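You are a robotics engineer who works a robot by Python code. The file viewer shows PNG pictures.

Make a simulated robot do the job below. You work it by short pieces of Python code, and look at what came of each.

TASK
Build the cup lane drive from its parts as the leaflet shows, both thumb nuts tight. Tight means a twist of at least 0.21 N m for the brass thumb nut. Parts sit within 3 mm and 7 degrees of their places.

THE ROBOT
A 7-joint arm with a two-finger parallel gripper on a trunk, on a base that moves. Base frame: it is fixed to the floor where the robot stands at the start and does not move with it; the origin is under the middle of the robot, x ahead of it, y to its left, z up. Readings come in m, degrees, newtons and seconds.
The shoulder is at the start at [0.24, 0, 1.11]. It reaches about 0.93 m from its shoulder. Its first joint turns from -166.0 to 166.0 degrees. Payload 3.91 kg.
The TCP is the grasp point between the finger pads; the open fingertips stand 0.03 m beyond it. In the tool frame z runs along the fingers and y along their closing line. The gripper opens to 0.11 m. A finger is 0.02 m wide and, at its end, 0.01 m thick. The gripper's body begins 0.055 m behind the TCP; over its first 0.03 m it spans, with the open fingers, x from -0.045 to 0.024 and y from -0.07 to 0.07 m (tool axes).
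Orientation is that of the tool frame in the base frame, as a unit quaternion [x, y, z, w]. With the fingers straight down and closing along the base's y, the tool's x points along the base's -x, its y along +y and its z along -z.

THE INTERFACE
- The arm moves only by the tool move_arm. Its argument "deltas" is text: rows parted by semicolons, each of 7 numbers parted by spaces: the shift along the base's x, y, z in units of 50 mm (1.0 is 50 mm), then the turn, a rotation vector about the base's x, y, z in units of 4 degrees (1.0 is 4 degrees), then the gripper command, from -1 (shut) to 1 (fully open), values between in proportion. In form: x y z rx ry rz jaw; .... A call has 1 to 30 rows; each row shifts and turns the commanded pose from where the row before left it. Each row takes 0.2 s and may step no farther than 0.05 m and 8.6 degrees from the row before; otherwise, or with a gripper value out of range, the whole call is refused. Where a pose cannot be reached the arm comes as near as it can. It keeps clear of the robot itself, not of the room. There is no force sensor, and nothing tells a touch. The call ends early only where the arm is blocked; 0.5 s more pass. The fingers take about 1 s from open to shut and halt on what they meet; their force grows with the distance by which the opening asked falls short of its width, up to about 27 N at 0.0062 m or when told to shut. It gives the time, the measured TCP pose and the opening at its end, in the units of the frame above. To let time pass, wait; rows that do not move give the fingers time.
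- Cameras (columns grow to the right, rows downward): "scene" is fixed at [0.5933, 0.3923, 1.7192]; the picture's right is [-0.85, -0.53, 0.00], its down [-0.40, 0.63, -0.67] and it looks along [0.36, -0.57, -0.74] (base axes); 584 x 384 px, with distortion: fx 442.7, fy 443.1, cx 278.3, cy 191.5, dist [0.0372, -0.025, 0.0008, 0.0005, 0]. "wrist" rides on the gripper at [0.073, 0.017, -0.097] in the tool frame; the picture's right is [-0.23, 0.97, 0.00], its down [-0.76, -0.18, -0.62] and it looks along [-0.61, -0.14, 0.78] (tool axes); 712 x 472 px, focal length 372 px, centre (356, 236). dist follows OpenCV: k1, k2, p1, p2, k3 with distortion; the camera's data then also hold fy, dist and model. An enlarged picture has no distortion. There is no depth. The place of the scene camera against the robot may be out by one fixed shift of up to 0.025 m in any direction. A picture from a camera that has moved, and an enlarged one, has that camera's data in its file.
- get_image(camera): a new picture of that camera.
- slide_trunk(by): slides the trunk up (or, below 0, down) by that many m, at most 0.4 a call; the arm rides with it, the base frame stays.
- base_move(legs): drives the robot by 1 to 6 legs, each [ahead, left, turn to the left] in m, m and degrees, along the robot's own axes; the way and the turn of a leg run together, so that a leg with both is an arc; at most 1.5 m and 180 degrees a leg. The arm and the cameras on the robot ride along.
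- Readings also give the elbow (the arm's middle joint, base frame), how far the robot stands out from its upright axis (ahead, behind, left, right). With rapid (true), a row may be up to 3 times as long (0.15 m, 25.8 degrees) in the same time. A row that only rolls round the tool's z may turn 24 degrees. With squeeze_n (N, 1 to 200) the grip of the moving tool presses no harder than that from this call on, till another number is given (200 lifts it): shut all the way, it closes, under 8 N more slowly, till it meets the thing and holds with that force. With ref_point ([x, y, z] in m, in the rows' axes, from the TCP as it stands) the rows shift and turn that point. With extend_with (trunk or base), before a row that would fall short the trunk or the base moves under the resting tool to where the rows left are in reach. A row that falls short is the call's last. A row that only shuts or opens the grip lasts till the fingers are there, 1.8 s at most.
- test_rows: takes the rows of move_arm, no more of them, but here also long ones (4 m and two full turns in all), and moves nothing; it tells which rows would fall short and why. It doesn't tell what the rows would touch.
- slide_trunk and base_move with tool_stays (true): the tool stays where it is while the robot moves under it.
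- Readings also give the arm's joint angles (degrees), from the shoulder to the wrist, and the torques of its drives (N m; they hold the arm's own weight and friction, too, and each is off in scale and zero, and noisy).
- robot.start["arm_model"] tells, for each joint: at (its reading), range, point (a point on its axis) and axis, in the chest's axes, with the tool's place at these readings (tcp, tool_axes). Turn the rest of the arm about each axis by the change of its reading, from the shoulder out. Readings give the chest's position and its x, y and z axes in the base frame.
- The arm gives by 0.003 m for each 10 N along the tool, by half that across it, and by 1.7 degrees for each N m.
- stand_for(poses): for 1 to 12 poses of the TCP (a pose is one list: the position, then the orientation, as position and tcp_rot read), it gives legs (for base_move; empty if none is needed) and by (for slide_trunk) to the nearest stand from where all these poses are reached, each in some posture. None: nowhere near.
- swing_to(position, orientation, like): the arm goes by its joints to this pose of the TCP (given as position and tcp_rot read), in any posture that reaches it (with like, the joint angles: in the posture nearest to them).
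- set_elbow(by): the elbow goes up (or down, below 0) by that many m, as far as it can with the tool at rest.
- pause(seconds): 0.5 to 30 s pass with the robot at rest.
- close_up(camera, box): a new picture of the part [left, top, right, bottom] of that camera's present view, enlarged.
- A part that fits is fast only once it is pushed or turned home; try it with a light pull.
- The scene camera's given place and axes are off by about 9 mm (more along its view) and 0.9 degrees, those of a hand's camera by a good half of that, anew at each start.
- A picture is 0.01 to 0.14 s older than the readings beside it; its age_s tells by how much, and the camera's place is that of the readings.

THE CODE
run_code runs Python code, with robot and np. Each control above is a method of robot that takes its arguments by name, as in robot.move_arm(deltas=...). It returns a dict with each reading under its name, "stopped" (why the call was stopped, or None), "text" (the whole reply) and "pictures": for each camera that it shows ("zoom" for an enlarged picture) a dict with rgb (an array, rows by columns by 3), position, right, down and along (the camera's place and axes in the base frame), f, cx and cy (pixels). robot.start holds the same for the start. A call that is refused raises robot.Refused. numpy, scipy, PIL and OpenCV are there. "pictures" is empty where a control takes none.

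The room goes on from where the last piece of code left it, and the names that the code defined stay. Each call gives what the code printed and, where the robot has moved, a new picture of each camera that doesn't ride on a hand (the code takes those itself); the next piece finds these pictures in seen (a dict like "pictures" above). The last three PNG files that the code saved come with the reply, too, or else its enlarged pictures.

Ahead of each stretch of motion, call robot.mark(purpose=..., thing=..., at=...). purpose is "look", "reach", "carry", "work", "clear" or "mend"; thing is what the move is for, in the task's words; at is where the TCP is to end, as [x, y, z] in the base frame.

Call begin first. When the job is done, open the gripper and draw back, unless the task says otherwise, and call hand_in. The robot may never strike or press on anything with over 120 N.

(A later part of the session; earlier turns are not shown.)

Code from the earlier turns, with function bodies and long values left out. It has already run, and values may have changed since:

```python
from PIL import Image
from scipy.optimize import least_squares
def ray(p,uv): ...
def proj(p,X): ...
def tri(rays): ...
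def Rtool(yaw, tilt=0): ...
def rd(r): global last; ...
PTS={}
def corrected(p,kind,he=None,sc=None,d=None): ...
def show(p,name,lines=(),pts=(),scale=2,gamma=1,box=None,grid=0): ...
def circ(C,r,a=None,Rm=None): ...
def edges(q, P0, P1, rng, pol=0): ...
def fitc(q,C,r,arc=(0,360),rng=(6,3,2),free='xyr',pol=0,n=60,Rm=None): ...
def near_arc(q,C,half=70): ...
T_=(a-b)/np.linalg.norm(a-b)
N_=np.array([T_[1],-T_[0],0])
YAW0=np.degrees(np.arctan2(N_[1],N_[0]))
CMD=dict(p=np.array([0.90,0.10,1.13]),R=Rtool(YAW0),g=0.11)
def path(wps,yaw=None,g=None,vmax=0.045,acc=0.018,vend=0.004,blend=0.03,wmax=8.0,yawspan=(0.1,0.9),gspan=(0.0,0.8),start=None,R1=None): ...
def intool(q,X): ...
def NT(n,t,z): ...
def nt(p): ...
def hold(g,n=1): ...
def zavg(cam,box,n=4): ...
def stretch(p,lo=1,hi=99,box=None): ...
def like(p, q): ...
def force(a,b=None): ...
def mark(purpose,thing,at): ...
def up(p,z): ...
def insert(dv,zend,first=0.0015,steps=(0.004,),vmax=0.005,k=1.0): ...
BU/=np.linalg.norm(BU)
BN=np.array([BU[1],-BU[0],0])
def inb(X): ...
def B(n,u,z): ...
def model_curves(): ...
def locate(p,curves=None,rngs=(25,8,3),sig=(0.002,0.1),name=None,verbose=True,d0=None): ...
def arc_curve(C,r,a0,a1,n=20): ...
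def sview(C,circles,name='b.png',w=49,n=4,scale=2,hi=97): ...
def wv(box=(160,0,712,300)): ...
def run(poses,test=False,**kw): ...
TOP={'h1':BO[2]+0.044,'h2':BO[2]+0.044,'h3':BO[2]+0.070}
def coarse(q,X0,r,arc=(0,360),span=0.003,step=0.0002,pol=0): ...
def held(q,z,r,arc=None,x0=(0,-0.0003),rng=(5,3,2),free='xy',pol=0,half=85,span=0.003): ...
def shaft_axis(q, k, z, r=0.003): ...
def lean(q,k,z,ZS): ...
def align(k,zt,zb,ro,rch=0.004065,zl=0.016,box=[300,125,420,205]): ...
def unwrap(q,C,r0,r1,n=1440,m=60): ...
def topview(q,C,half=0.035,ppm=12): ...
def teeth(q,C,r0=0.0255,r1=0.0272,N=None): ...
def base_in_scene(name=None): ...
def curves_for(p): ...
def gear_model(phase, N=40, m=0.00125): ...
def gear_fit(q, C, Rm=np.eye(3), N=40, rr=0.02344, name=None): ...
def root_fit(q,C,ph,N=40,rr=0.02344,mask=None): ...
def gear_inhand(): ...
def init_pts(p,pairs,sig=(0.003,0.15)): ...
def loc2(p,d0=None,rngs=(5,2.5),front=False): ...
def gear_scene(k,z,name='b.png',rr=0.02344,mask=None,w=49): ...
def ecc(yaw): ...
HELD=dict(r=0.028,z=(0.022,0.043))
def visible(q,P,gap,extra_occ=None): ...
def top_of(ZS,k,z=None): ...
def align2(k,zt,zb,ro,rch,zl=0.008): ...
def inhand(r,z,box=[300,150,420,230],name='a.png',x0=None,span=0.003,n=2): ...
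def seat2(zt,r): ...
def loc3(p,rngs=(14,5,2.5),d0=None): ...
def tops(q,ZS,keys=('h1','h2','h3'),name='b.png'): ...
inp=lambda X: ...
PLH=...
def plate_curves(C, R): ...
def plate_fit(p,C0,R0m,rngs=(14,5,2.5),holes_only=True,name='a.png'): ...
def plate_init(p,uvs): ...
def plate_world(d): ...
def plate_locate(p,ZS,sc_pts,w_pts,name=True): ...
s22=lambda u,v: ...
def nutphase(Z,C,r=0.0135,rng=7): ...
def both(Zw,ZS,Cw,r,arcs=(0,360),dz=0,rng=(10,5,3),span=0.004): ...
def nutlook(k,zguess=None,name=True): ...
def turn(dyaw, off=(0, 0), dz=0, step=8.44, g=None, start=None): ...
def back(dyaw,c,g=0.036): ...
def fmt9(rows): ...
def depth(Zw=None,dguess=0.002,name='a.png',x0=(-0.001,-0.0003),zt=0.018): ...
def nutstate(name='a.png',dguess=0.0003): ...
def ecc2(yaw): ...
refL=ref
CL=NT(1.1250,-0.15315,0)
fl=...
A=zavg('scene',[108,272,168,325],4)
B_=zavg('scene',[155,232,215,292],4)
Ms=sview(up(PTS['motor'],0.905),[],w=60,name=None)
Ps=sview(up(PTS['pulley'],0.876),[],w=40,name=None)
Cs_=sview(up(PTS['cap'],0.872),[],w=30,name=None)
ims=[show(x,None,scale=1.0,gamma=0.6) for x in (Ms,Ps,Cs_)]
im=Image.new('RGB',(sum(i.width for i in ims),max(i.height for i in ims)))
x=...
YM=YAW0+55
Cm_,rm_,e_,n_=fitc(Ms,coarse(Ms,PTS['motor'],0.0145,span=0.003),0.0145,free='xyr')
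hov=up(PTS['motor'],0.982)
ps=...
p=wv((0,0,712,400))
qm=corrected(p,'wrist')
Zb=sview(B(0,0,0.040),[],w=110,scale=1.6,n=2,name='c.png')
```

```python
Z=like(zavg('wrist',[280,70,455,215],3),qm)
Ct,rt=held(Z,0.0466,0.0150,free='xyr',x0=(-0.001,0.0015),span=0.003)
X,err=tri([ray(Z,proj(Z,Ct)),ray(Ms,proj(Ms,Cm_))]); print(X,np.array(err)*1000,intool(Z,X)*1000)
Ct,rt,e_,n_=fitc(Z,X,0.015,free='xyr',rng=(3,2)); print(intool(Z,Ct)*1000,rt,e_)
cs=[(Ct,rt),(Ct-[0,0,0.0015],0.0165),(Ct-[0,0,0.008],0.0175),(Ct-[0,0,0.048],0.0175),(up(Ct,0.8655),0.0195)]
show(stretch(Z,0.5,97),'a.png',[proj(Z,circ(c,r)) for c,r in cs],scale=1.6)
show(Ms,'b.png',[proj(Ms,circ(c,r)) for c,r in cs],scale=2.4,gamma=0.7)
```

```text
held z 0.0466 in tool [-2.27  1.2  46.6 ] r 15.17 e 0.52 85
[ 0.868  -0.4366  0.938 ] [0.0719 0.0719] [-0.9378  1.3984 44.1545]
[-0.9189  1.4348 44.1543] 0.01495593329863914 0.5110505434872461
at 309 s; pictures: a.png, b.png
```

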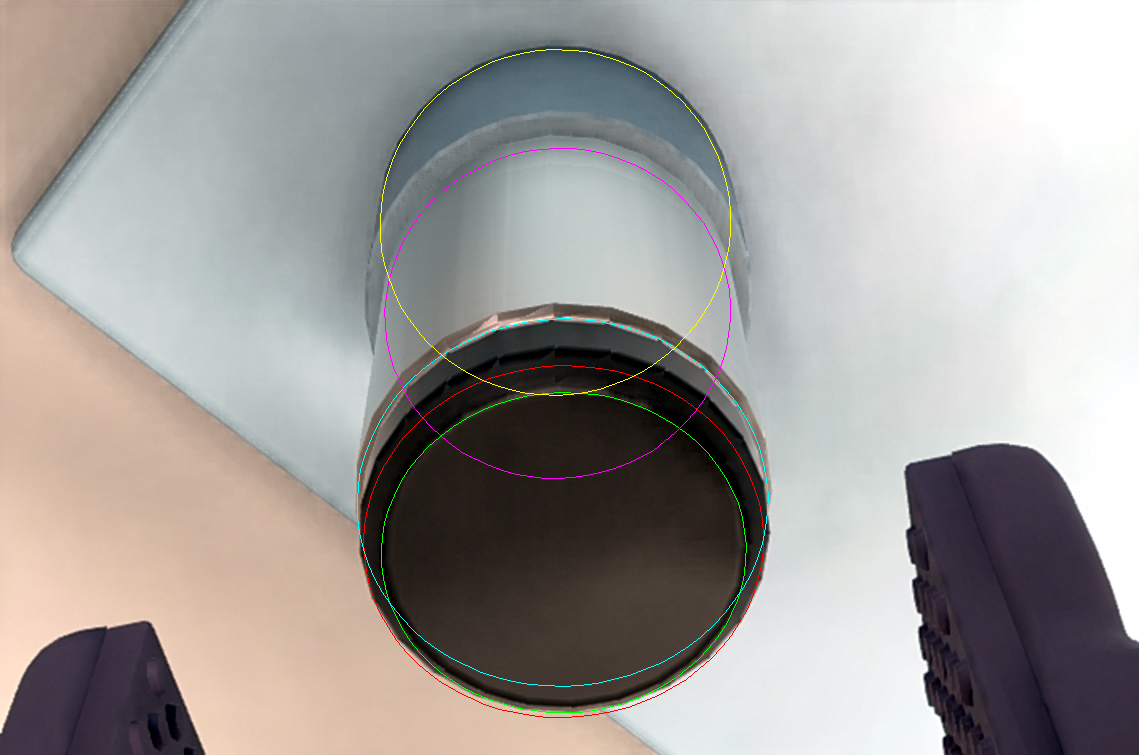

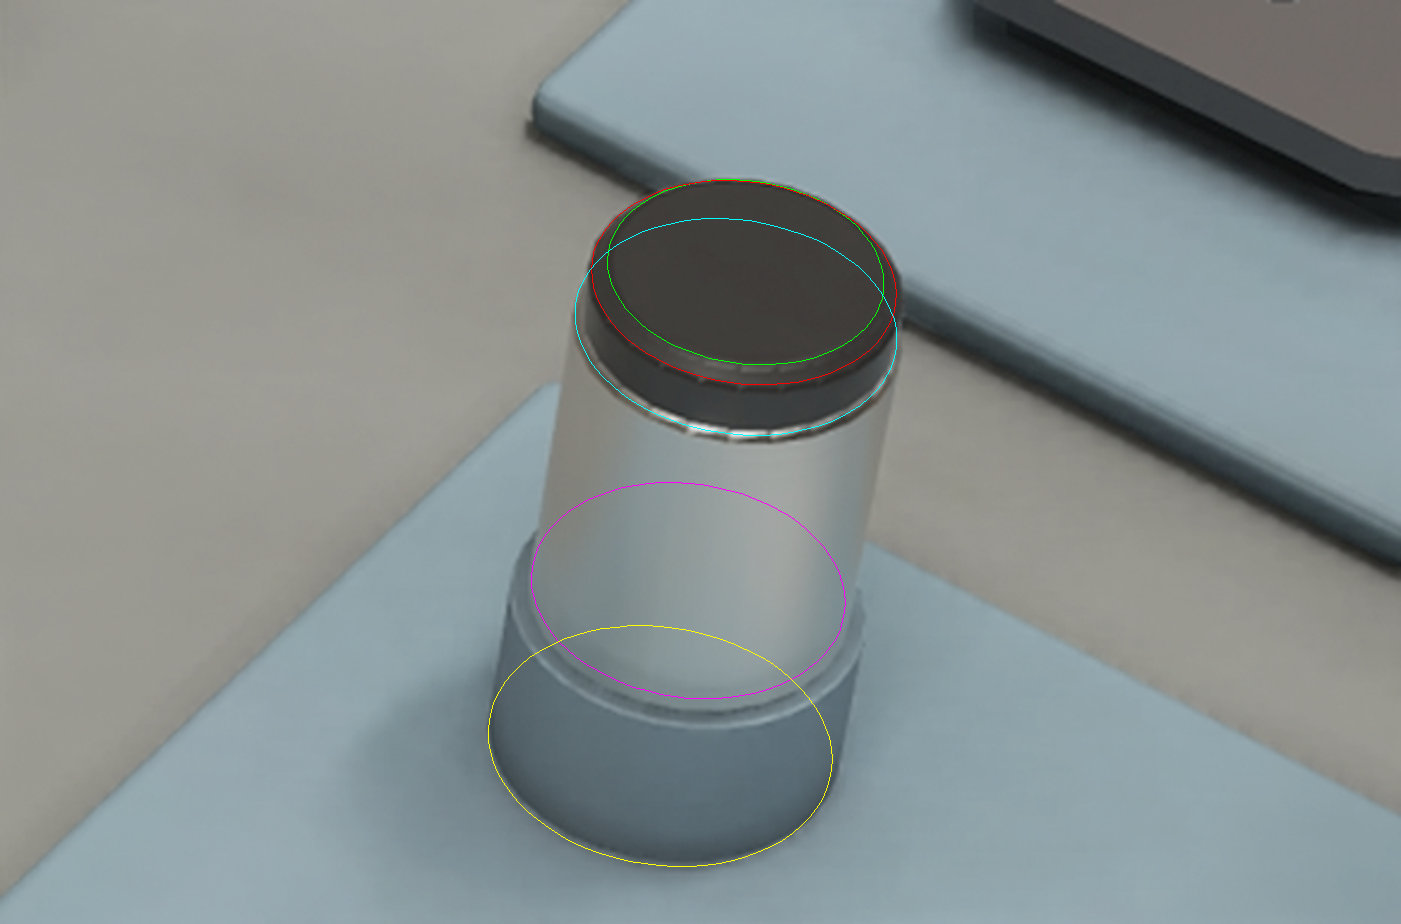

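```python
d=qm['Rt']@np.array([0.0006,0.0016,0]); d[2]=0
G=up(CMD['p']+d,0.938)
mark('reach','motor',G)
ps=path([up(G,0.968),G],g=0.046,gspan=(0.4,1.0),blend=0.008,vmax=0.014)
run(ps+[(G,ps[-1][1],0.0)]); ref0=last
assert 0.033<last['finger_gap']<0.037
HOLE=B(0.00065,0.0555,0.042)
hov=up(HOLE+NT(-0.0005,0,0),1.001)
mark('carry','motor',up(hov,0.970))
ps=path([up(G,1.012),up(hov-0.035*N_-0.01*T_,1.012),hov],blend=[0.035,0.02],acc=0.012)
print([round(float(x[0][2]),3) for x in ps]); print([round(float(np.hypot(*(x[0]-G)[:2])),4) for x in ps])
run(ps); ref=last
p=wv((0,0,712,400)); show(p,'a.png',scale=0.65)
ZS=sview(up(HOLE,0.96),[(HOLE,0.01235)],w=85,scale=2,n=3)
```

```text
t 310.9 p [0.8674, -0.4376, 0.9391] q [-0.398, 0.917, -0.003, 0.001] gap 0.0347 stop None
  J [100.7, 81.8, -87.1, 116.5, 83.8, -96.0, -31.7] T [0.04, 15.66, 8.3, 1.31, 0.07, 0.02, -0.03]
  err mm [ 0.5 -0.1  1.1] deg [-0.27 -0.24  0.1 ] elbow [0.5109, -0.4967, 1.1118]
[0.949, 0.972, 1.003, 1.012, 1.012, 1.012, 1.012, 1.011, 1.007, 1.003, 1.001]
[0.0, 0.0, 0.009, 0.0496, 0.093, 0.1337, 0.1678, 0.1951, 0.215, 0.228, 0.2347]
t 313.6 p [1.0873, -0.3563, 1.0025] q [-0.398, 0.917, -0.003, 0.001] gap 0.0347 stop None
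  J [63.0, 92.9, -85.6, 82.9, 92.1, -94.6, -26.9] T [0.4, 20.55, 9.07, 0.32, 0.06, 0.05, 0.02]
  err mm [ 0.6 -1.1  1.5] deg [-0.27 -0.24  0.1 ] elbow [0.7354, -0.4469, 1.1784]
at 314 s; pictures: scene, a.png, b.png
```

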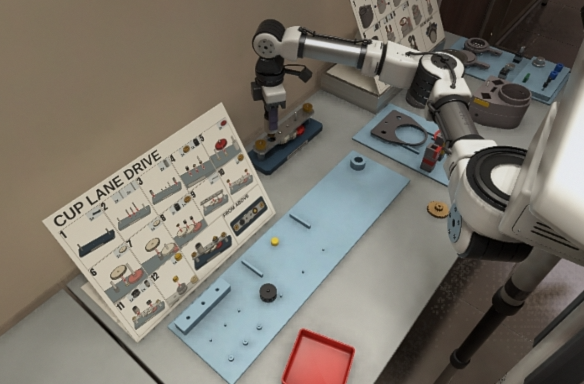

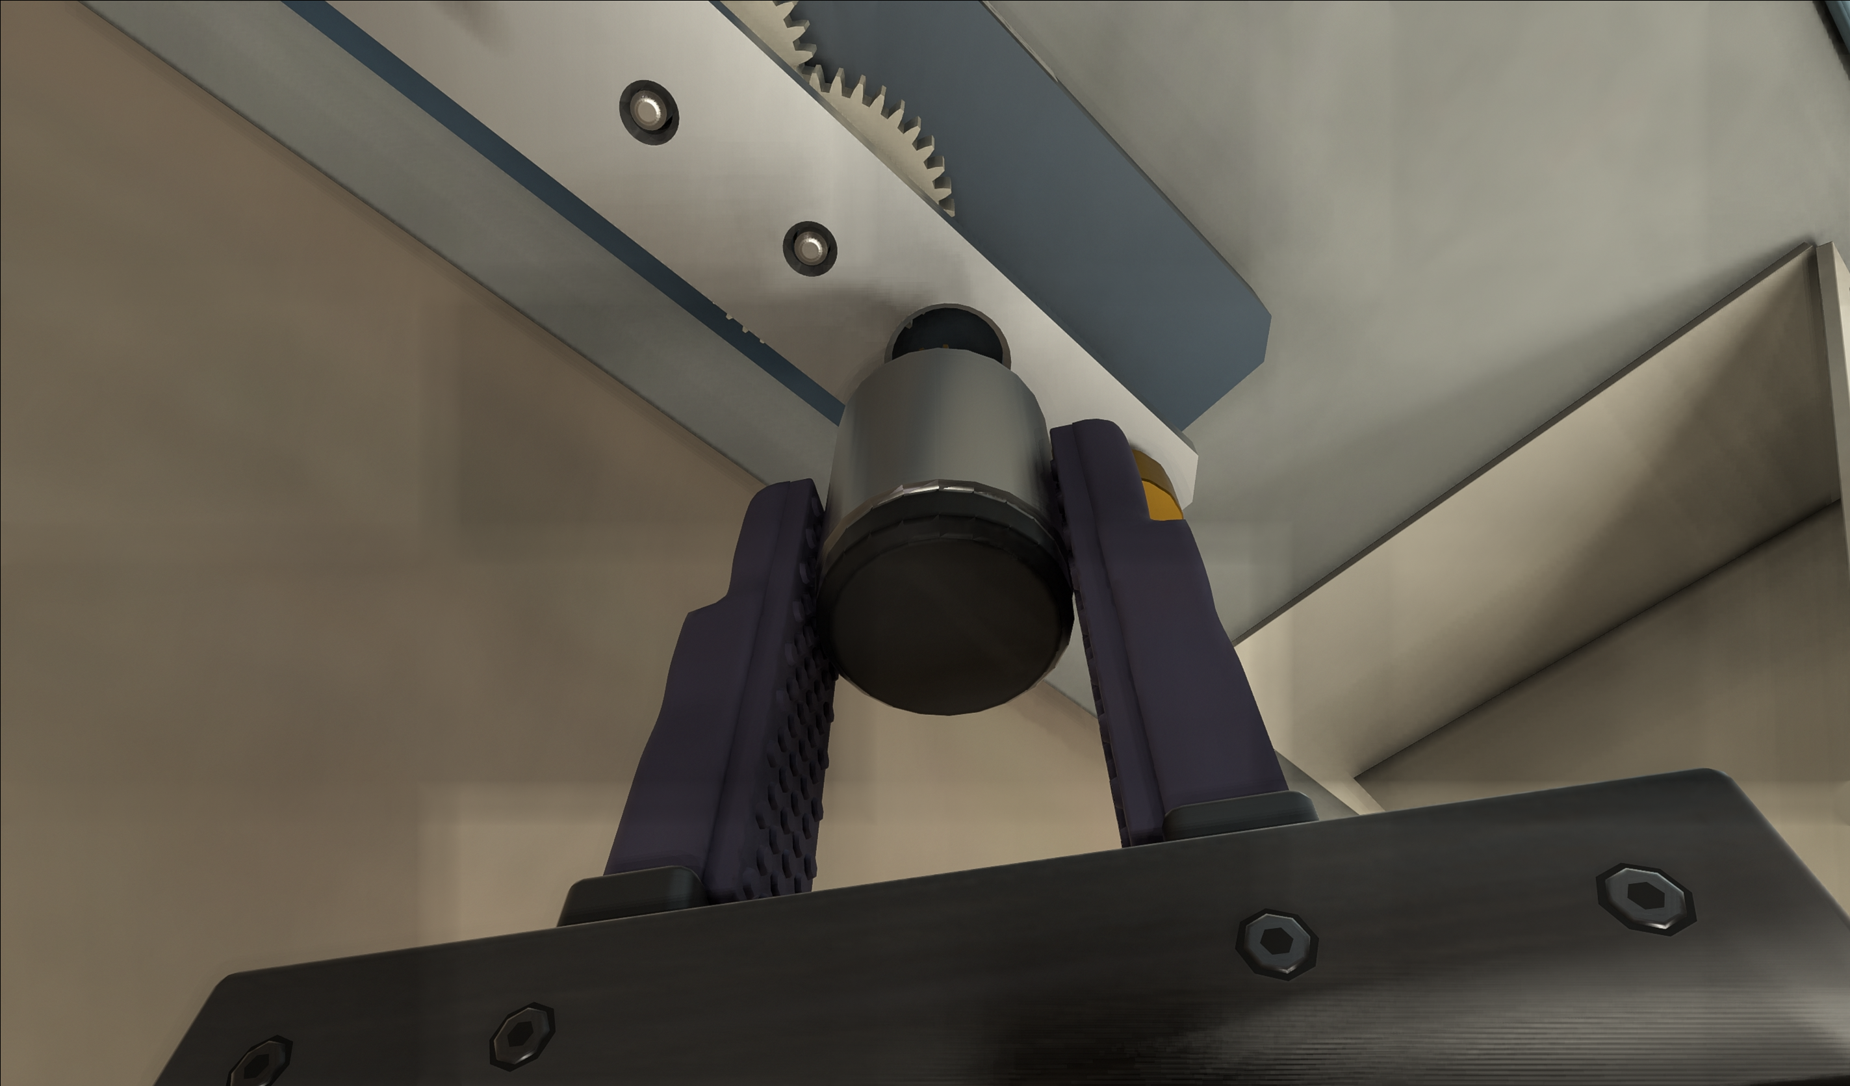

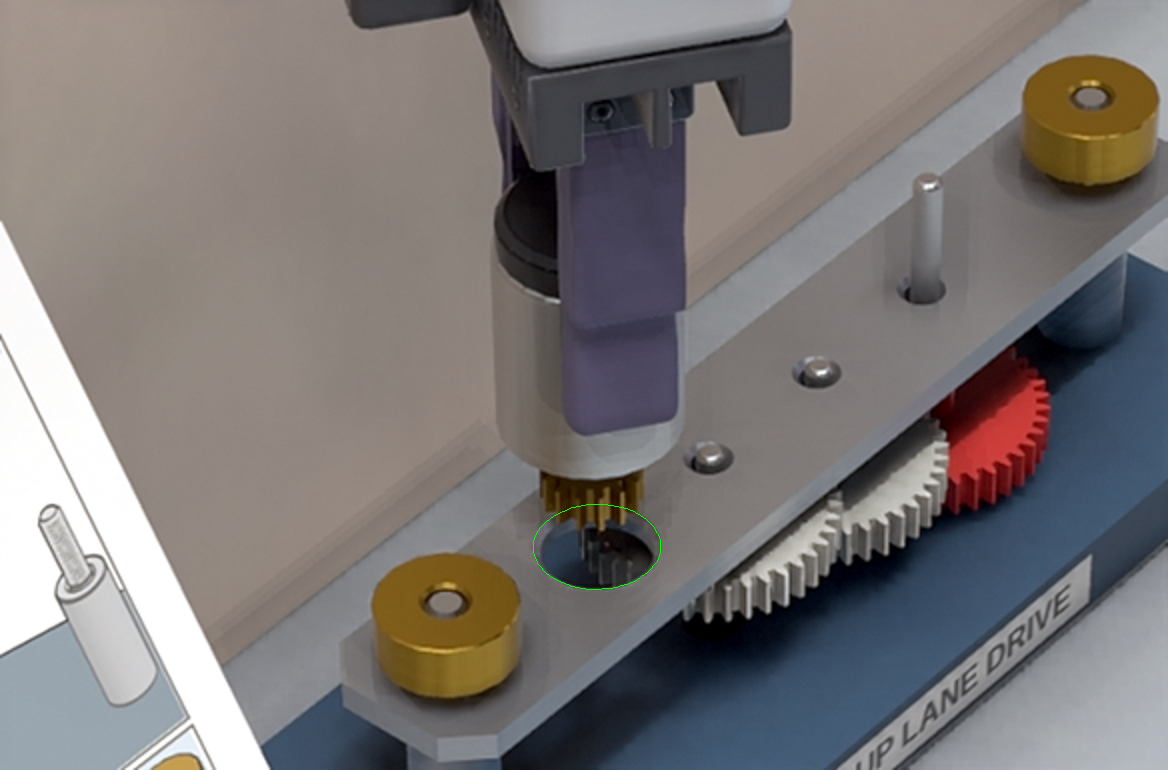

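```python
def plate_model():
    cs=model_curves()
    for k in ('h1','h2'):
        u,r=PLH[k]; cs.append(arc_curve(B(0.00065,u,0.042),r,0,350,24))
    return cs
HELD.update(r=0.021,z=(-0.003,0.075))
q=locate(p,plate_model(),rngs=(14,5,2.5),d0=np.r_[0.5*ecc2(YM),0,0,0])
Z=like(zavg('wrist',[290,105,440,225],3),q)
Hw,rh_,e_,n_=fitc(Z,HOLE,0.01235,free='xy',arc=near_arc(Z,HOLE,80),rng=(8,4,2)); print('hole wrist',inb(Hw)*1000,e_,n_)
Hs,rh_,e_,n_=fitc(Zb,HOLE,0.01235,free='xyr',rng=(4,2)); print('hole scene',inb(Hs)*1000,rh_,e_,n_)
X,err=tri([ray(Z,proj(Z,Hw)),ray(Zb,proj(Zb,Hs))]); print('hole tri',inb(X)*1000,np.array(err)*1000)
def cyl_curves(q,C,ax,r,h0,h1,n=20):
    # silhouette lines of a cylinder: C + ax*h
    out=[]
    v=q['position']-C; v=v-ax*(v@ax); dist=np.linalg.norm(v); v/=dist; w=np.cross(ax,v); a=np.arccos(r/dist)
    for s in (1,-1):
        rad=np.cos(a)*v+s*np.sin(a)*w; P=C+rad*r+np.linspace(h0,h1,n)[:,None]*ax; out.append((P,P+rad*0.001))
    return out
def rim(q,C,ax,r,half=70,n=30):
    v=q['position']-C; v=v-ax*(v@ax); v/=np.linalg.norm(v); w=np.cross(ax,v); a=np.radians(np.linspace(-half,half,n))
    rad=np.cos(a)[:,None]*v+np.sin(a)[:,None]*w; return (C+rad*r,C+rad*(r+0.001))
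def mcurves(x):
    C=x[:3]; ax=np.r_[x[3:5],1.0]; ax/=np.linalg.norm(ax); r=x[5]
    cw=cyl_curves(Z,C,ax,r,0.002,0.016)+[rim(Z,C,ax,r),rim(Z,C+ax*x[6],ax,r,50)]
    cs=cyl_curves(ZS,C,ax,r,0.002,0.038)+[rim(ZS,C,ax,r,75)]
    return [(Z,c) for c in cw]+[(ZS,c) for c in cs]
x=np.r_[q['t']+q['Rt']@[-0.001,-0.0003,0.050],0,0,0.0178,0.041]
for R_ in (10,5,3):
    ob=[edges(qq,P,P1,R_) for qq,(P,P1) in mcurves(x)]
    def f(x): return np.concatenate([((proj(qq,P)-e)*nn).sum(1)[ok] for (qq,(P,P1)),(e,nn,ok) in zip(mcurves(x),ob)]+[x[3:5]/0.02])
    x=least_squares(f,x,x_scale=[1e-4]*3+[1e-2]*2+[1e-4]*2,loss='cauchy',f_scale=0.8).x
print('motor bottom',inb(x[:3])*1000,'tilt deg n,t',np.degrees(nt(np.r_[x[3:5],0])),'r',x[5:],np.median(np.abs(f(x))),'in tool',intool(q,x[:3])*1000)
MX=x
show(stretch(Z,0.5,98),'a.png',[(proj(Z,P),'lime') for qq,(P,_) in mcurves(x) if qq is Z]+[(proj(Z,circ(Hw,0.01235)),'red')],scale=1.6)
show(stretch(ZS,0.5,98),'b.png',[(proj(ZS,P),'lime') for qq,(P,_) in mcurves(x) if qq is ZS]+[(proj(ZS,circ(Hs,0.01235)),'red'),(proj(ZS,circ(x[:3]-[0,0,0.022],0.010)),'cyan')],scale=3.5,box=(180,70,420,330))
```

```text
locate: true-cmd mm [ 0.16 -1.68  1.46] rot [-0.17 -0.16 -0.01] n 177 inl 177 med 0.12
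hole wrist [ 0.9344 56.2959 42.    ] 0.7820941053977815 15
hole scene [ 0.9945 55.0954 42.    ] 0.012303219083231997 0.15984249888447544 52
hole tri [ 0.4564 55.92   42.965 ] [0.1595 0.1595]
motor bottom [ 1.9873 55.0802 73.5876] tilt deg n,t [-0.0402 -0.1412  0.    ] r [0.0181 0.0406] 0.37799513545299035 in tool [-1.8407 -0.2755 51.1289]
at 314 s; pictures: a.png, b.png
```

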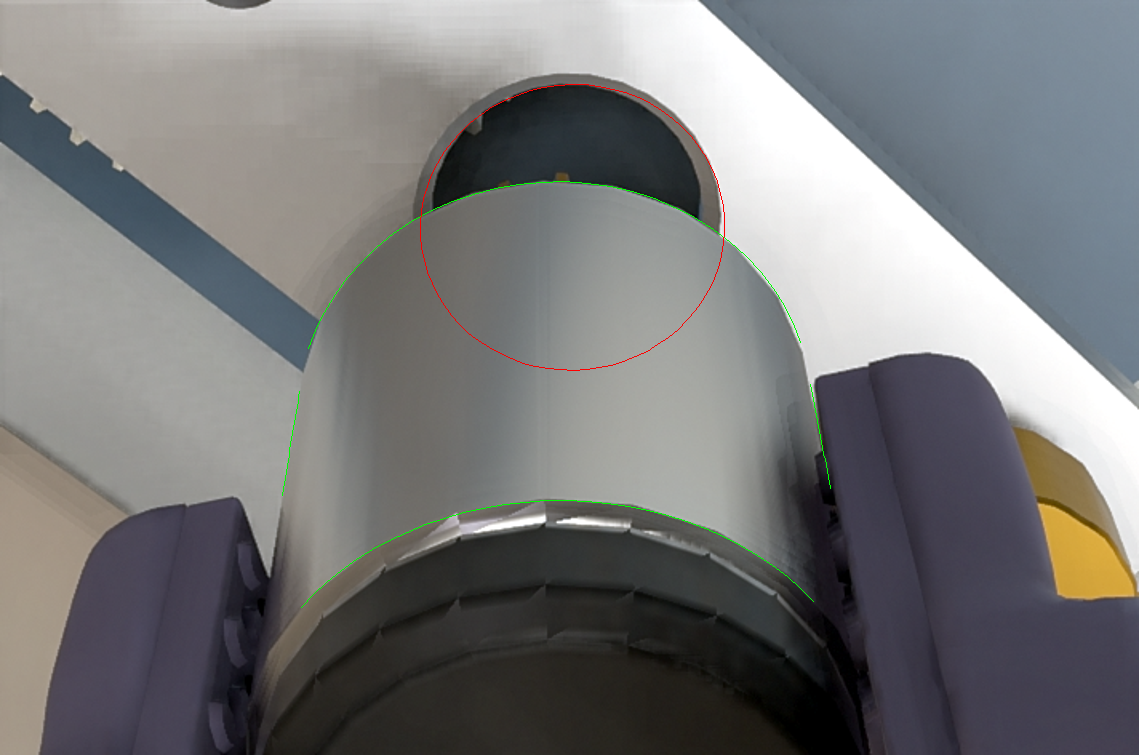

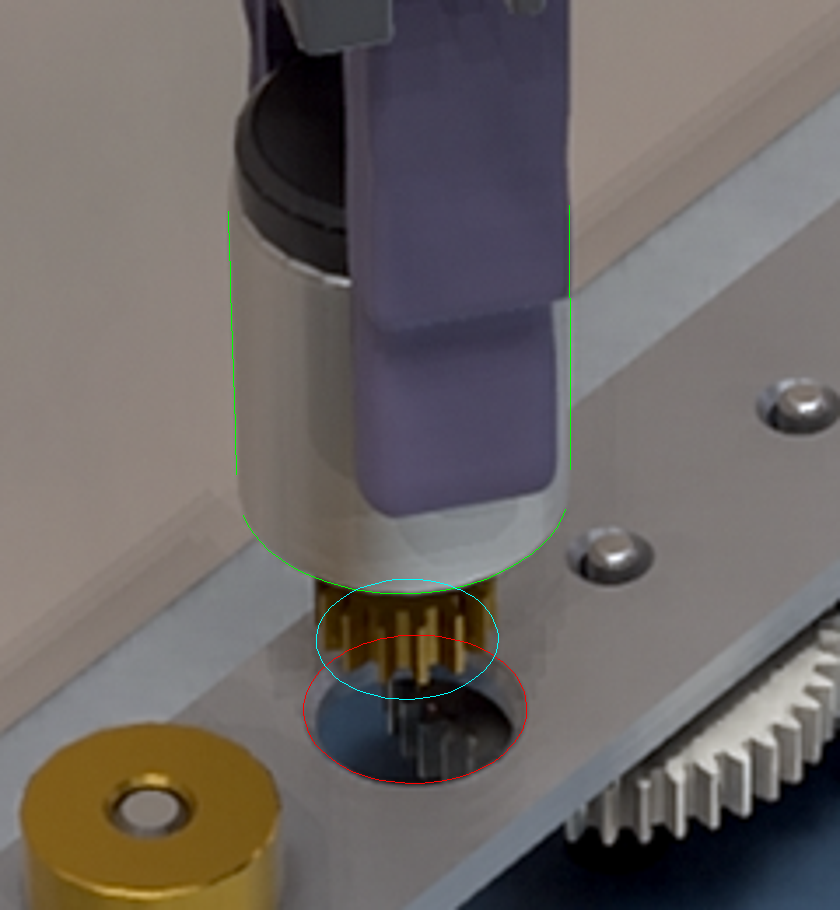

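```python
dv=-0.0013*BN+0.00035*BU
tg=up(CMD['p']+0.9*dv,0.9765)
mark('carry','motor',up(tg,0.969))
run(path([up(tg,0.995),tg],vmax=0.006,blend=0.003,vend=0.002)); force(ref)
def motorfit(x0,name=True):
    global Z,ZS
    p=wv((0,0,712,400)); q=locate(p,plate_model(),rngs=(14,5,2.5),d0=np.r_[0.5*ecc2(YM),0,0,0])
    Z=like(zavg('wrist',[290,105,440,225],3),q); ZS=sview(up(HOLE,0.94),[],w=70,name=None,n=3)
    x=x0.copy(); x[:3]=q['t']+q['Rt']@MIN
    for R_ in (10,5,3):
        ob=[edges(qq,P,P1,R_) for qq,(P,P1) in mcurves(x)]
        def f(x): return np.concatenate([((proj(qq,P)-e)*nn).sum(1)[ok] for (qq,(P,P1)),(e,nn,ok) in zip(mcurves(x),ob)]+[x[3:5]/0.02])
        x=least_squares(f,x,x_scale=[1e-4]*3+[1e-2]*2+[1e-4]*2,loss='cauchy',f_scale=0.8).x
    print('motor bottom',inb(x[:3])*1000,'tilt',np.degrees(nt(np.r_[x[3:5],0])),'r',x[5:],np.median(np.abs(f(x))),'in tool',intool(q,x[:3])*1000)
    show(stretch(Z,0.5,98),'a.png',[(proj(Z,P),'lime') for qq,(P,_) in mcurves(x) if qq is Z],scale=1.2)
    show(stretch(ZS,0.5,98),'b.png',[(proj(ZS,P),'lime') for qq,(P,_) in mcurves(x) if qq is ZS],scale=2)
    return x
MIN=intool(q,MX[:3]); x=motorfit(MX)
```

```text
t 314.9 p [1.0848, -0.3549, 0.9777] q [-0.398, 0.917, -0.002, 0.002] gap 0.0347 stop None
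  J [63.4, 90.7, -86.8, 83.8, 90.2, -93.1, -26.6] T [-0.22, 20.81, 9.12, 0.21, -0.01, 0.12, -0.08]
  err mm [-0.8 -0.1  1.2] deg [-0.12 -0.3   0.1 ] elbow [0.7332, -0.4471, 1.1627]
  force on hand (n,t,z) [-0.6 -0.3 -0.2] dT [-0.62  0.26  0.05 -0.11 -0.07  0.07 -0.1 ]
locate: true-cmd mm [-0.09 -1.3   1.77] rot [-0.15 -0.23  0.03] n 181 inl 181 med 0.09
motor bottom [ 0.5702 55.8541 49.5384] tilt [-0.3698 -0.4326  0.    ] r [0.0182 0.0412] 0.45717826191551536 in tool [-1.9104 -0.2124 50.9909]
at 315 s; pictures: scene, a.png, b.png
```

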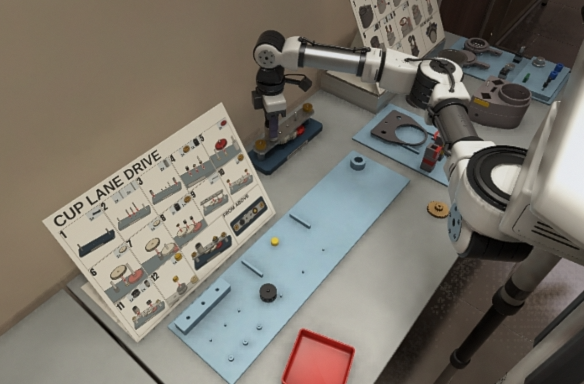

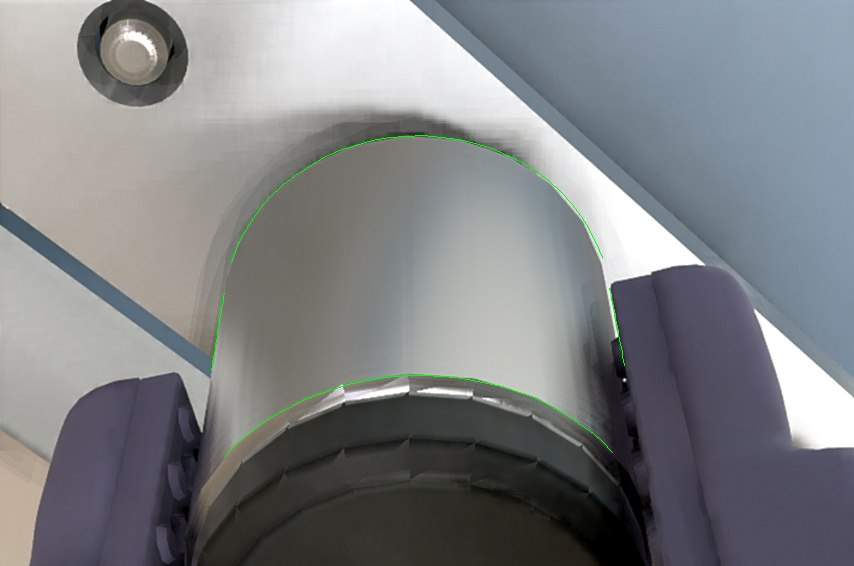

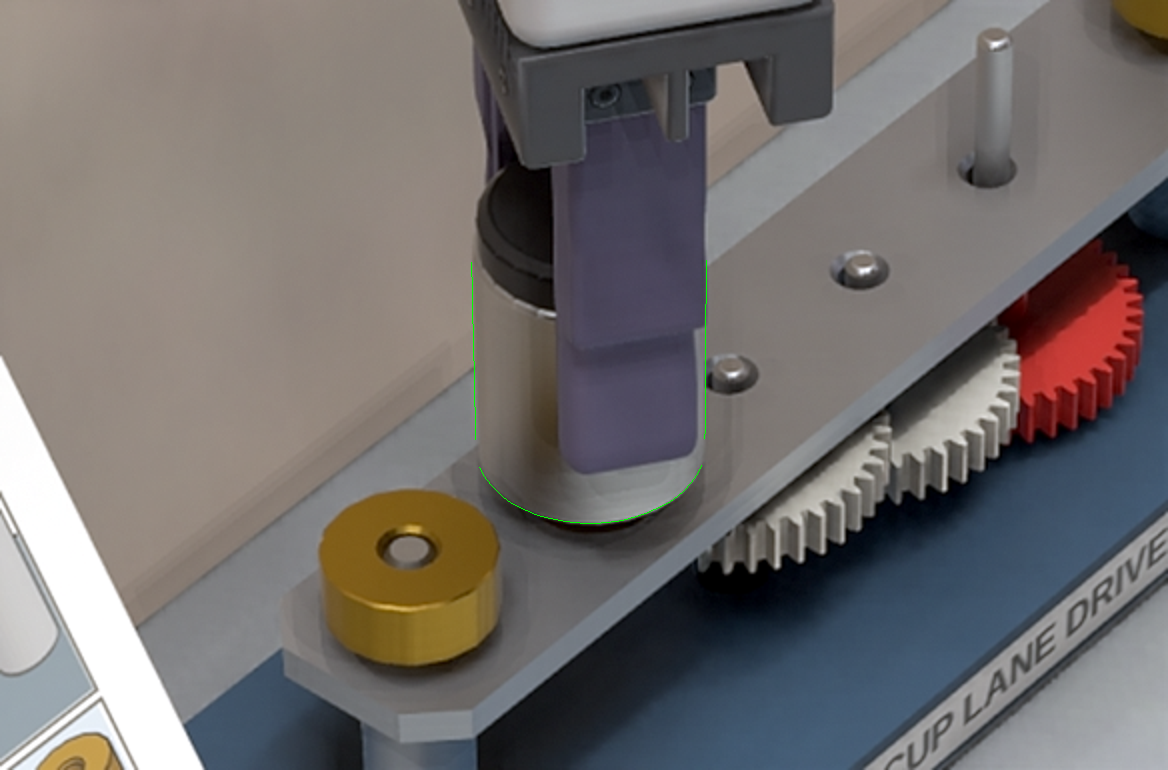

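```python
run(insert(-0.0003*BU,0.9685,first=0.002,vmax=0.003)); force(ref)
x=motorfit(x)
```

```text
t 315.8 p [1.0861, -0.3546, 0.9725] q [-0.398, 0.917, -0.003, 0.001] gap 0.0347 stop None
  J [63.4, 90.1, -87.1, 83.8, 89.7, -92.7, -26.6] T [0.19, 18.88, 7.89, 0.97, -0.1, 0.34, 0.0]
  err mm [0.5 0.4 4. ] deg [-0.27 -0.24  0.1 ] elbow [0.7359, -0.4493, 1.1577]
  force on hand (n,t,z) [-1.3 -0.4  3.9] dT [-0.21 -1.67 -1.18  0.65 -0.16  0.29 -0.02]
locate: true-cmd mm [-0.26 -1.45  2.88] rot [-0.16 -0.19  0.03] n 112 inl 109 med 0.11
motor bottom [ 0.3523 55.3358 42.8393] tilt [-0.4068 -0.54    0.    ] r [0.0181 0.0412] 0.3295911737935109 in tool [-1.8768 -0.2028 50.7914]
at 316 s; pictures: scene, a.png, b.png
```

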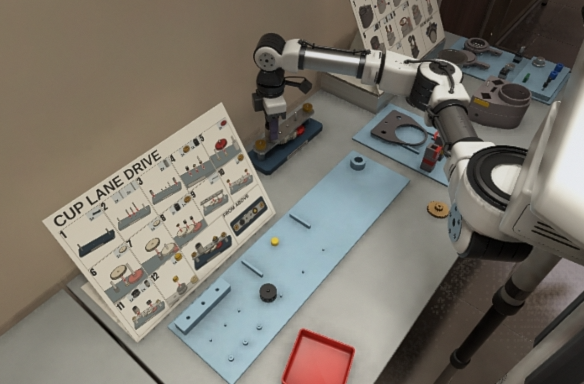

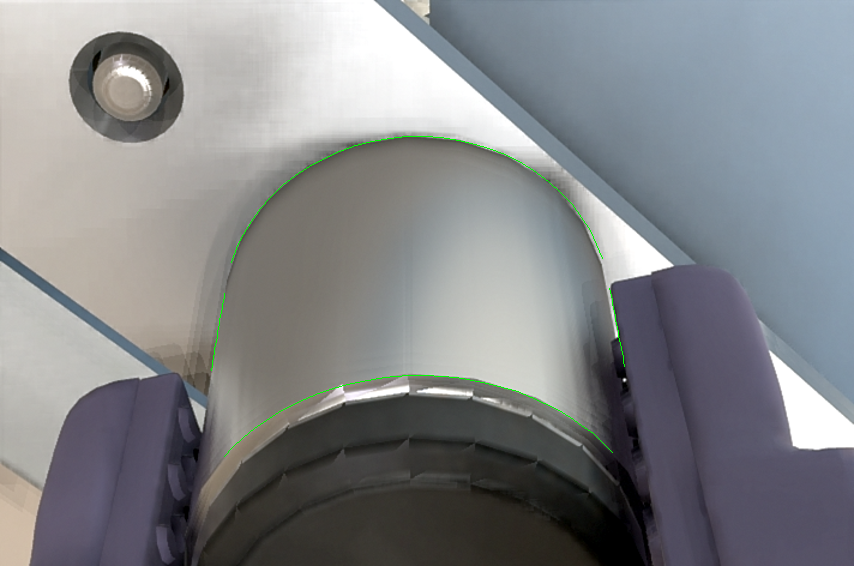

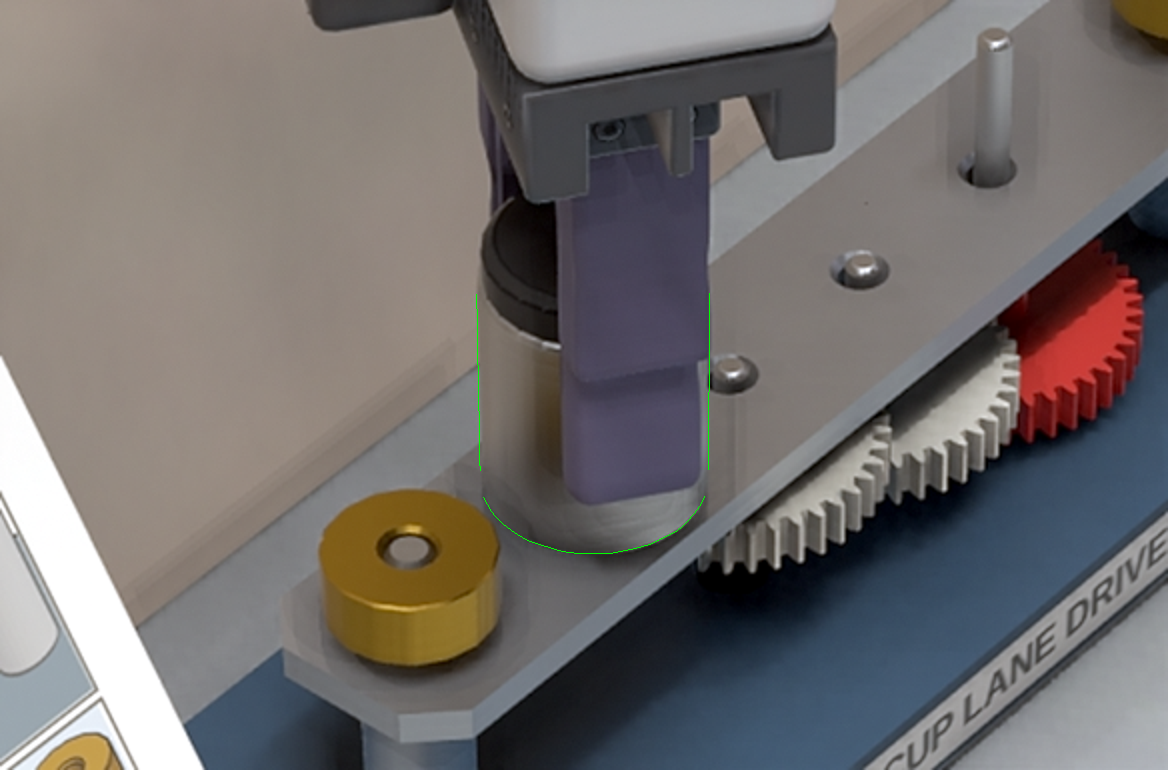

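```python
mark('work','motor',up(CMD['p'],0.964))
run(insert(np.zeros(3),0.964,first=0.002,vmax=0.003)); force(ref)
x=motorfit(x)
```

```text
t 316.5 p [1.0861, -0.3546, 0.9725] q [-0.398, 0.917, -0.003, 0.001] gap 0.0347 stop None
  J [63.3, 90.0, -87.1, 83.6, 89.6, -92.8, -26.7] T [-0.59, 15.58, 4.61, 0.4, -0.04, 0.0, -0.09]
  err mm [0.5 0.4 8.5] deg [-0.27 -0.24  0.1 ] elbow [0.739, -0.4447, 1.1582]
  force on hand (n,t,z) [-0.3 -0.5 11.5] dT [-0.99 -4.97 -4.46  0.08 -0.1  -0.05 -0.11]
locate: true-cmd mm [-0.13 -0.54  6.26] rot [-0.16 -0.18  0.03] n 77 inl 71 med 0.13
motor bottom [-0.2161 55.7131 43.1919] tilt [-0.113  -0.2996  0.    ] r [0.018  0.0402] 0.35617183918196094 in tool [-1.0997 -0.0554 49.3228]
at 317 s; pictures: scene, a.png, b.png
```

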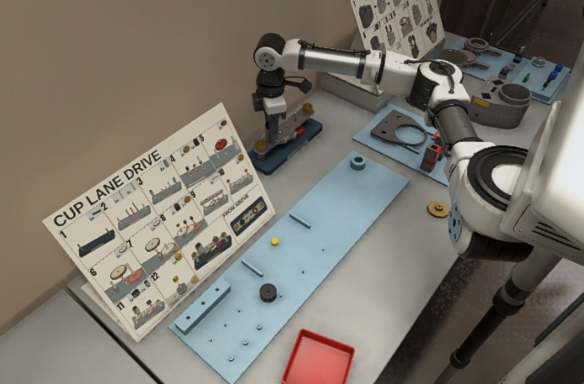

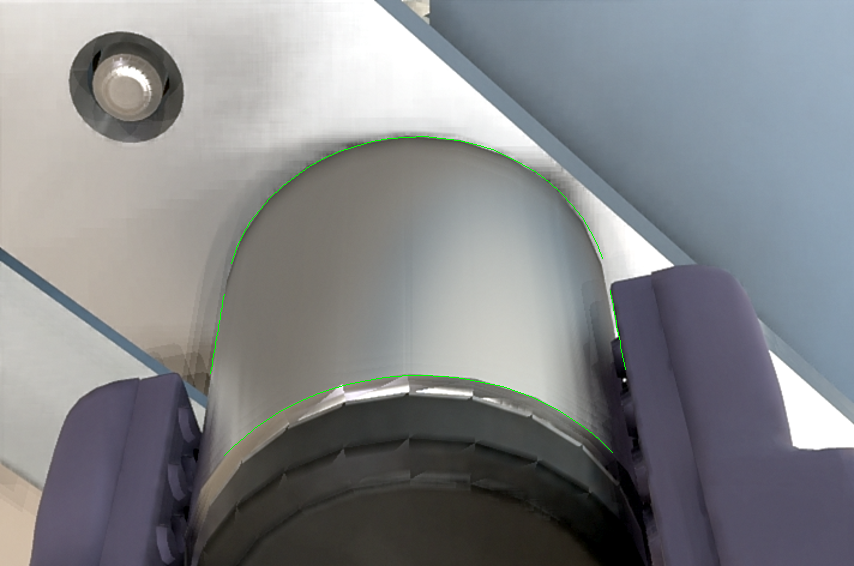

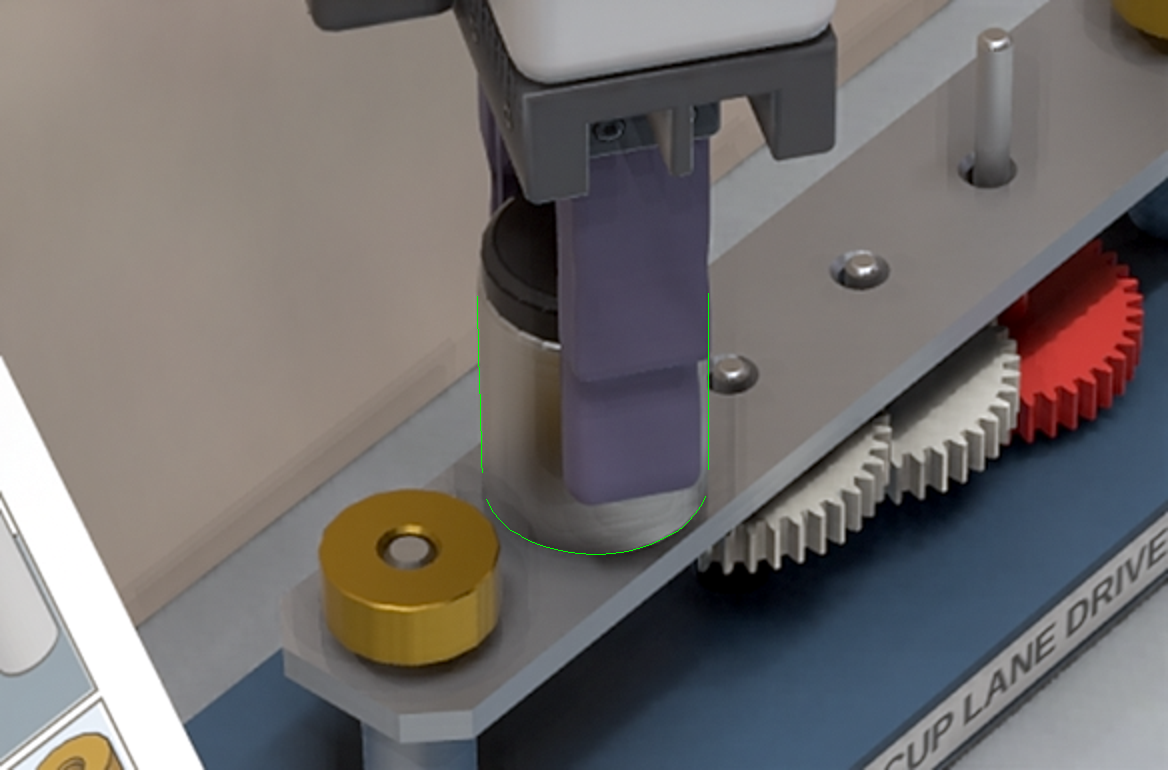

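```python
X0=coarse(Ps,up(PTS['pulley'],0.883),0.0177,span=0.004); Cps,rs,e_,n_=fitc(Ps,X0,0.0177,free='xyr'); print(PTS['pulley'],Cps,rs,e_)
YQ=YAW0
hov=up(Cps,0.933)
mark('clear','motor',up(CMD['p'],1.012))
run([(up(CMD['p'],0.970),CMD['R'],0.0),(up(CMD['p'],0.970),CMD['R'],0.047)])
mark('reach','pulley',up(hov,0.899))
ps=path([up(CMD['p'],1.030),NT(0.95,-0.13,1.02),up(hov-0.03*T_,0.975),hov],yaw=YQ,g=0.054,yawspan=(0.2,0.85),gspan=(0.3,0.8),blend=[0.018,0.07,0.03])
print([(np.round(nt(x[0]),3)).tolist() for x in ps]); run(ps)
p=wv((0,0,712,400)); qp=corrected(p,'wrist'); 
Z=like(zavg('wrist',[280,85,455,215],3),qp)
Ct,rt=held(Z,0.050,0.0177,free='xyr',x0=(-0.001,0.0),span=0.004)
X,err=tri([ray(Z,proj(Z,Ct)),ray(Ps,proj(Ps,Cps))]); print(X,np.array(err)*1000,intool(Z,X)*1000)
show(stretch(Z,0.5,97),'a.png',[proj(Z,circ(Ct,rt))],scale=1.6)
Zb=sview(B(0,0,0.050),[],w=110,scale=1.6,n=2,name='c.png')
```

```text
[0.8623 0.0121 0.8838] [0.8625 0.0118 0.883 ] 0.017628901969129973 0.31953532062379136
t 317.4 p [1.0861, -0.3546, 0.9725] q [-0.398, 0.917, -0.003, 0.001] gap 0.0471 stop None
  J [63.4, 90.0, -87.0, 83.8, 89.5, -92.9, -26.6] T [-0.11, 19.84, 8.53, 0.49, 0.03, 0.07, -0.02]
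  err mm [0.5 0.4 2.5] deg [-0.27 -0.24  0.1 ] elbow [0.7338, -0.4454, 1.1548]
[[1.125, -0.197, 0.984], [1.125, -0.197, 1.016], [1.091, -0.184, 1.028], [1.05, -0.168, 1.026], [1.009, -0.152, 1.023], [0.971, -0.13, 1.02], [0.941, -0.099, 1.014], [0.921, -0.061, 1.007], [0.904, -0.021, 0.999], [0.888, 0.019, 0.991], [0.871, 0.059, 0.984], [0.857, 0.095, 0.974], [0.852, 0.118, 0.956], [0.852, 0.129, 0.94], [0.852, 0.134, 0.933]]
t 320.8 p [0.8638, 0.0112, 0.9349] q [0.07, 0.998, -0.001, -0.002] gap 0.0537 stop None
  J [40.4, 94.4, -95.1, 132.5, 90.1, -83.4, 99.9] T [0.41, 13.72, 7.2, 0.57, -0.03, 0.16, -0.02]
  err mm [ 1.3 -0.6  1.9] deg [-0.1   0.24  0.15] elbow [0.8404, -0.3467, 1.1812]
held z 0.05 in tool [ 0.34  0.66 50.  ] r 17.74 e 0.21 117
[0.8623 0.0121 0.8836] [0.0322 0.0322] [ 0.3009  0.6405 50.0168]
at 321 s; pictures: scene, a.png, c.png
```

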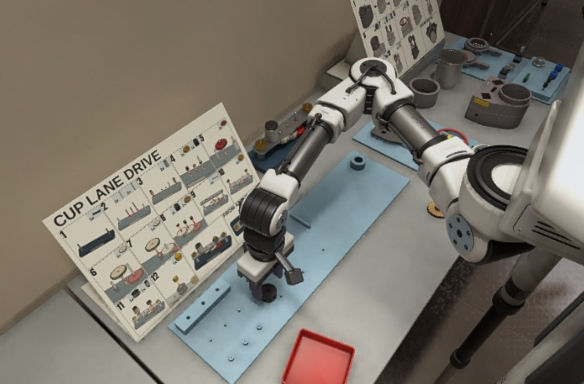

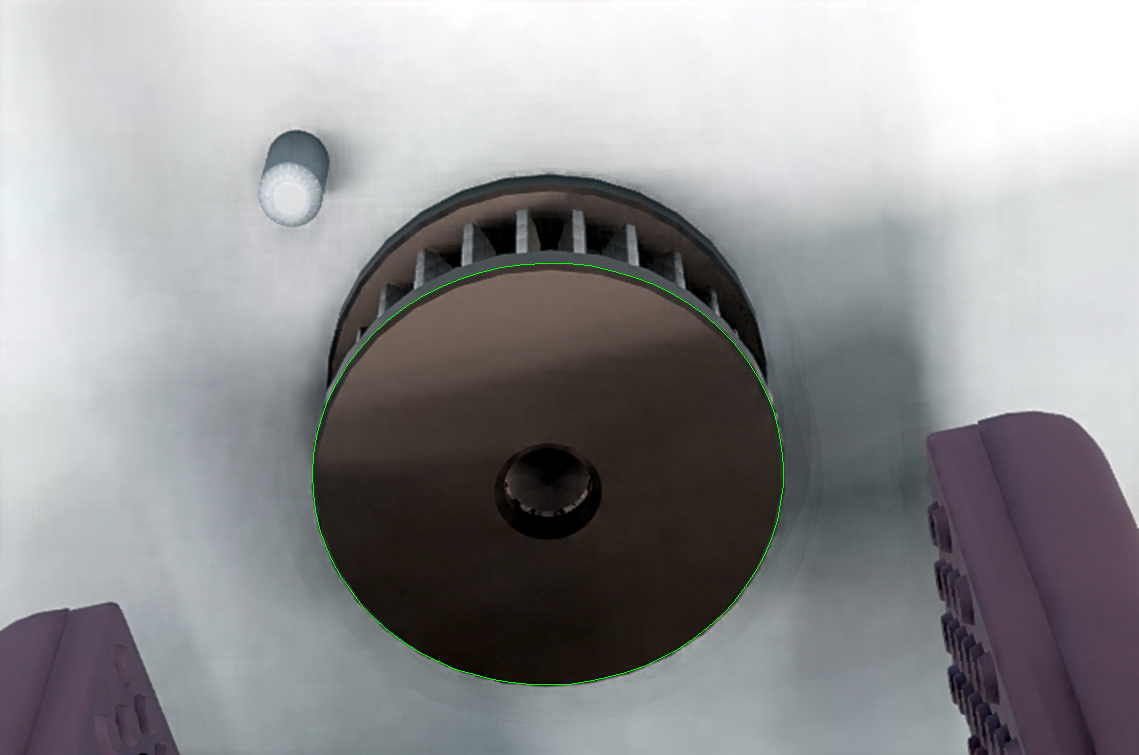

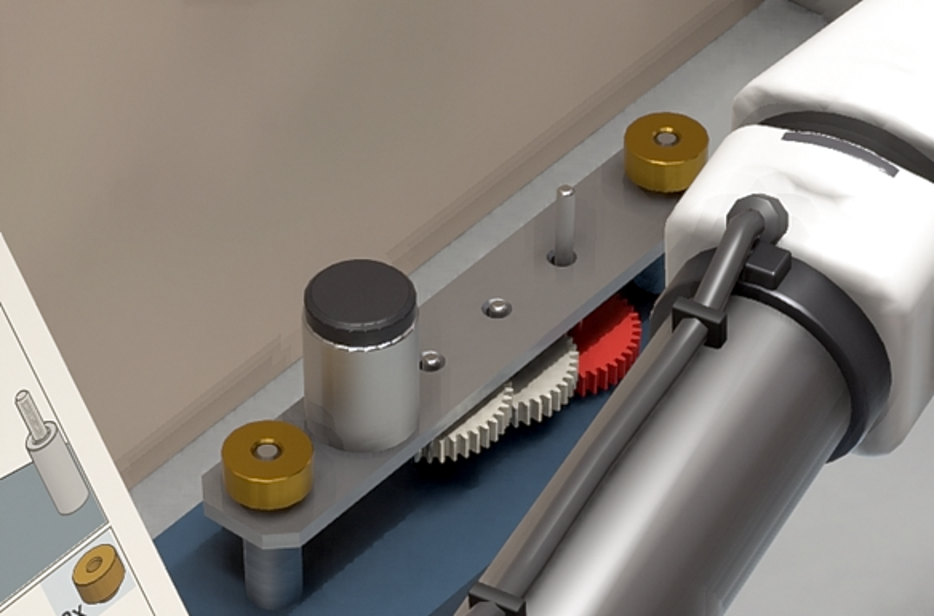

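```python
Z3=sview(up(PTS['h3'],0.935),[],w=30,n=4,name=None)
C3,r3,e_,n_=fitc(Z3,up(PTS['h3'],TOP['h3']),0.002,free='xyr',rng=(6,3,2)); print('h3 top',inb(C3)*1000,r3,e_, 'nominal',inb(up(PTS['h3'],TOP['h3']))*1000)
print(shaft_axis(Z3,'h3',TOP['h3']-0.008))
show(stretch(Z3,0.5,98),'c.png',[proj(Z3,circ(C3,r3)),proj(Z3,circ(up(PTS['h3'],TOP['h3']-0.001),0.003))],scale=1.5)
d=qp['Rt']@np.array([0.0012,0.0009,0]); d[2]=0
G=up(CMD['p']+d,0.8983)
mark('reach','pulley',G)
ps=path([up(G,0.920),G],g=0.045,gspan=(0.3,1.0),blend=0.008,vmax=0.012)
run(ps+[(G,ps[-1][1],0.0)])
assert 0.031<last['finger_gap']<0.037
Cn,Cn2,Zn=inhand(0.01774,0.0153,box=[280,135,450,265],x0=(-0.001,-0.0003),name=None)
hov=up(PTS['h3']-Rtool(YQ).apply([Cn[0],Cn[1],0])-NT(-0.0015,0,0),0.992)
mark('carry','pulley',up(hov,0.954))
ps=path([up(G-0.01*T_,0.965),NT(0.96,-0.13,1.005),up(hov-0.04*N_+0.012*T_,1.005),hov],blend=[0.035,0.08,0.025])
run(ps); ref=last
p=wv((0,0,712,400)); show(p,'a.png',scale=0.65)
ZS=sview(up(PTS['h3'],0.955),[(C3,0.002)],w=55,scale=1.8,n=3)
```

```text
h3 top [  0.1526 -46.2229  70.    ] 0.0017455110540982143 0.3233899067633218 nominal [ -0.0209 -45.8726  70.    ]
(array([0.872 , 0.4895, 0.    ]), np.float64(-0.0001239918024829353), [np.float64(-0.0673314991679269), np.float64(-0.1806521057979437)])
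t 322.9 p [0.8629, 0.012, 0.9003] q [0.07, 0.998, -0.001, -0.002] gap 0.0349 stop None
  J [39.6, 91.6, -99.9, 131.8, 84.8, -81.6, 100.4] T [-0.08, 14.1, 7.22, 1.06, 0.07, 0.1, -0.05]
  err mm [ 1.5 -0.9  2. ] deg [-0.1   0.24  0.15] elbow [0.8411, -0.3425, 1.161]
held z 0.0153 in tool [ 0.51 -0.26 15.3 ] r 17.73 e 0.3 103
  by size [ 0.45 -0.27 15.38]
t 326.5 p [1.076, -0.4539, 0.9919] q [0.07, 0.998, -0.001, -0.003] gap 0.0349 stop None
  J [67.3, 94.2, -88.9, 73.4, 93.6, -92.5, 14.1] T [0.44, 22.51, 8.04, 0.17, -0.02, 0.16, -0.02]
  err mm [ 1.2  1.8 -0.1] deg [-0.09  0.35  0.15] elbow [0.7148, -0.4588, 1.181]
at 327 s; pictures: scene, c.png, a.png, b.png
```

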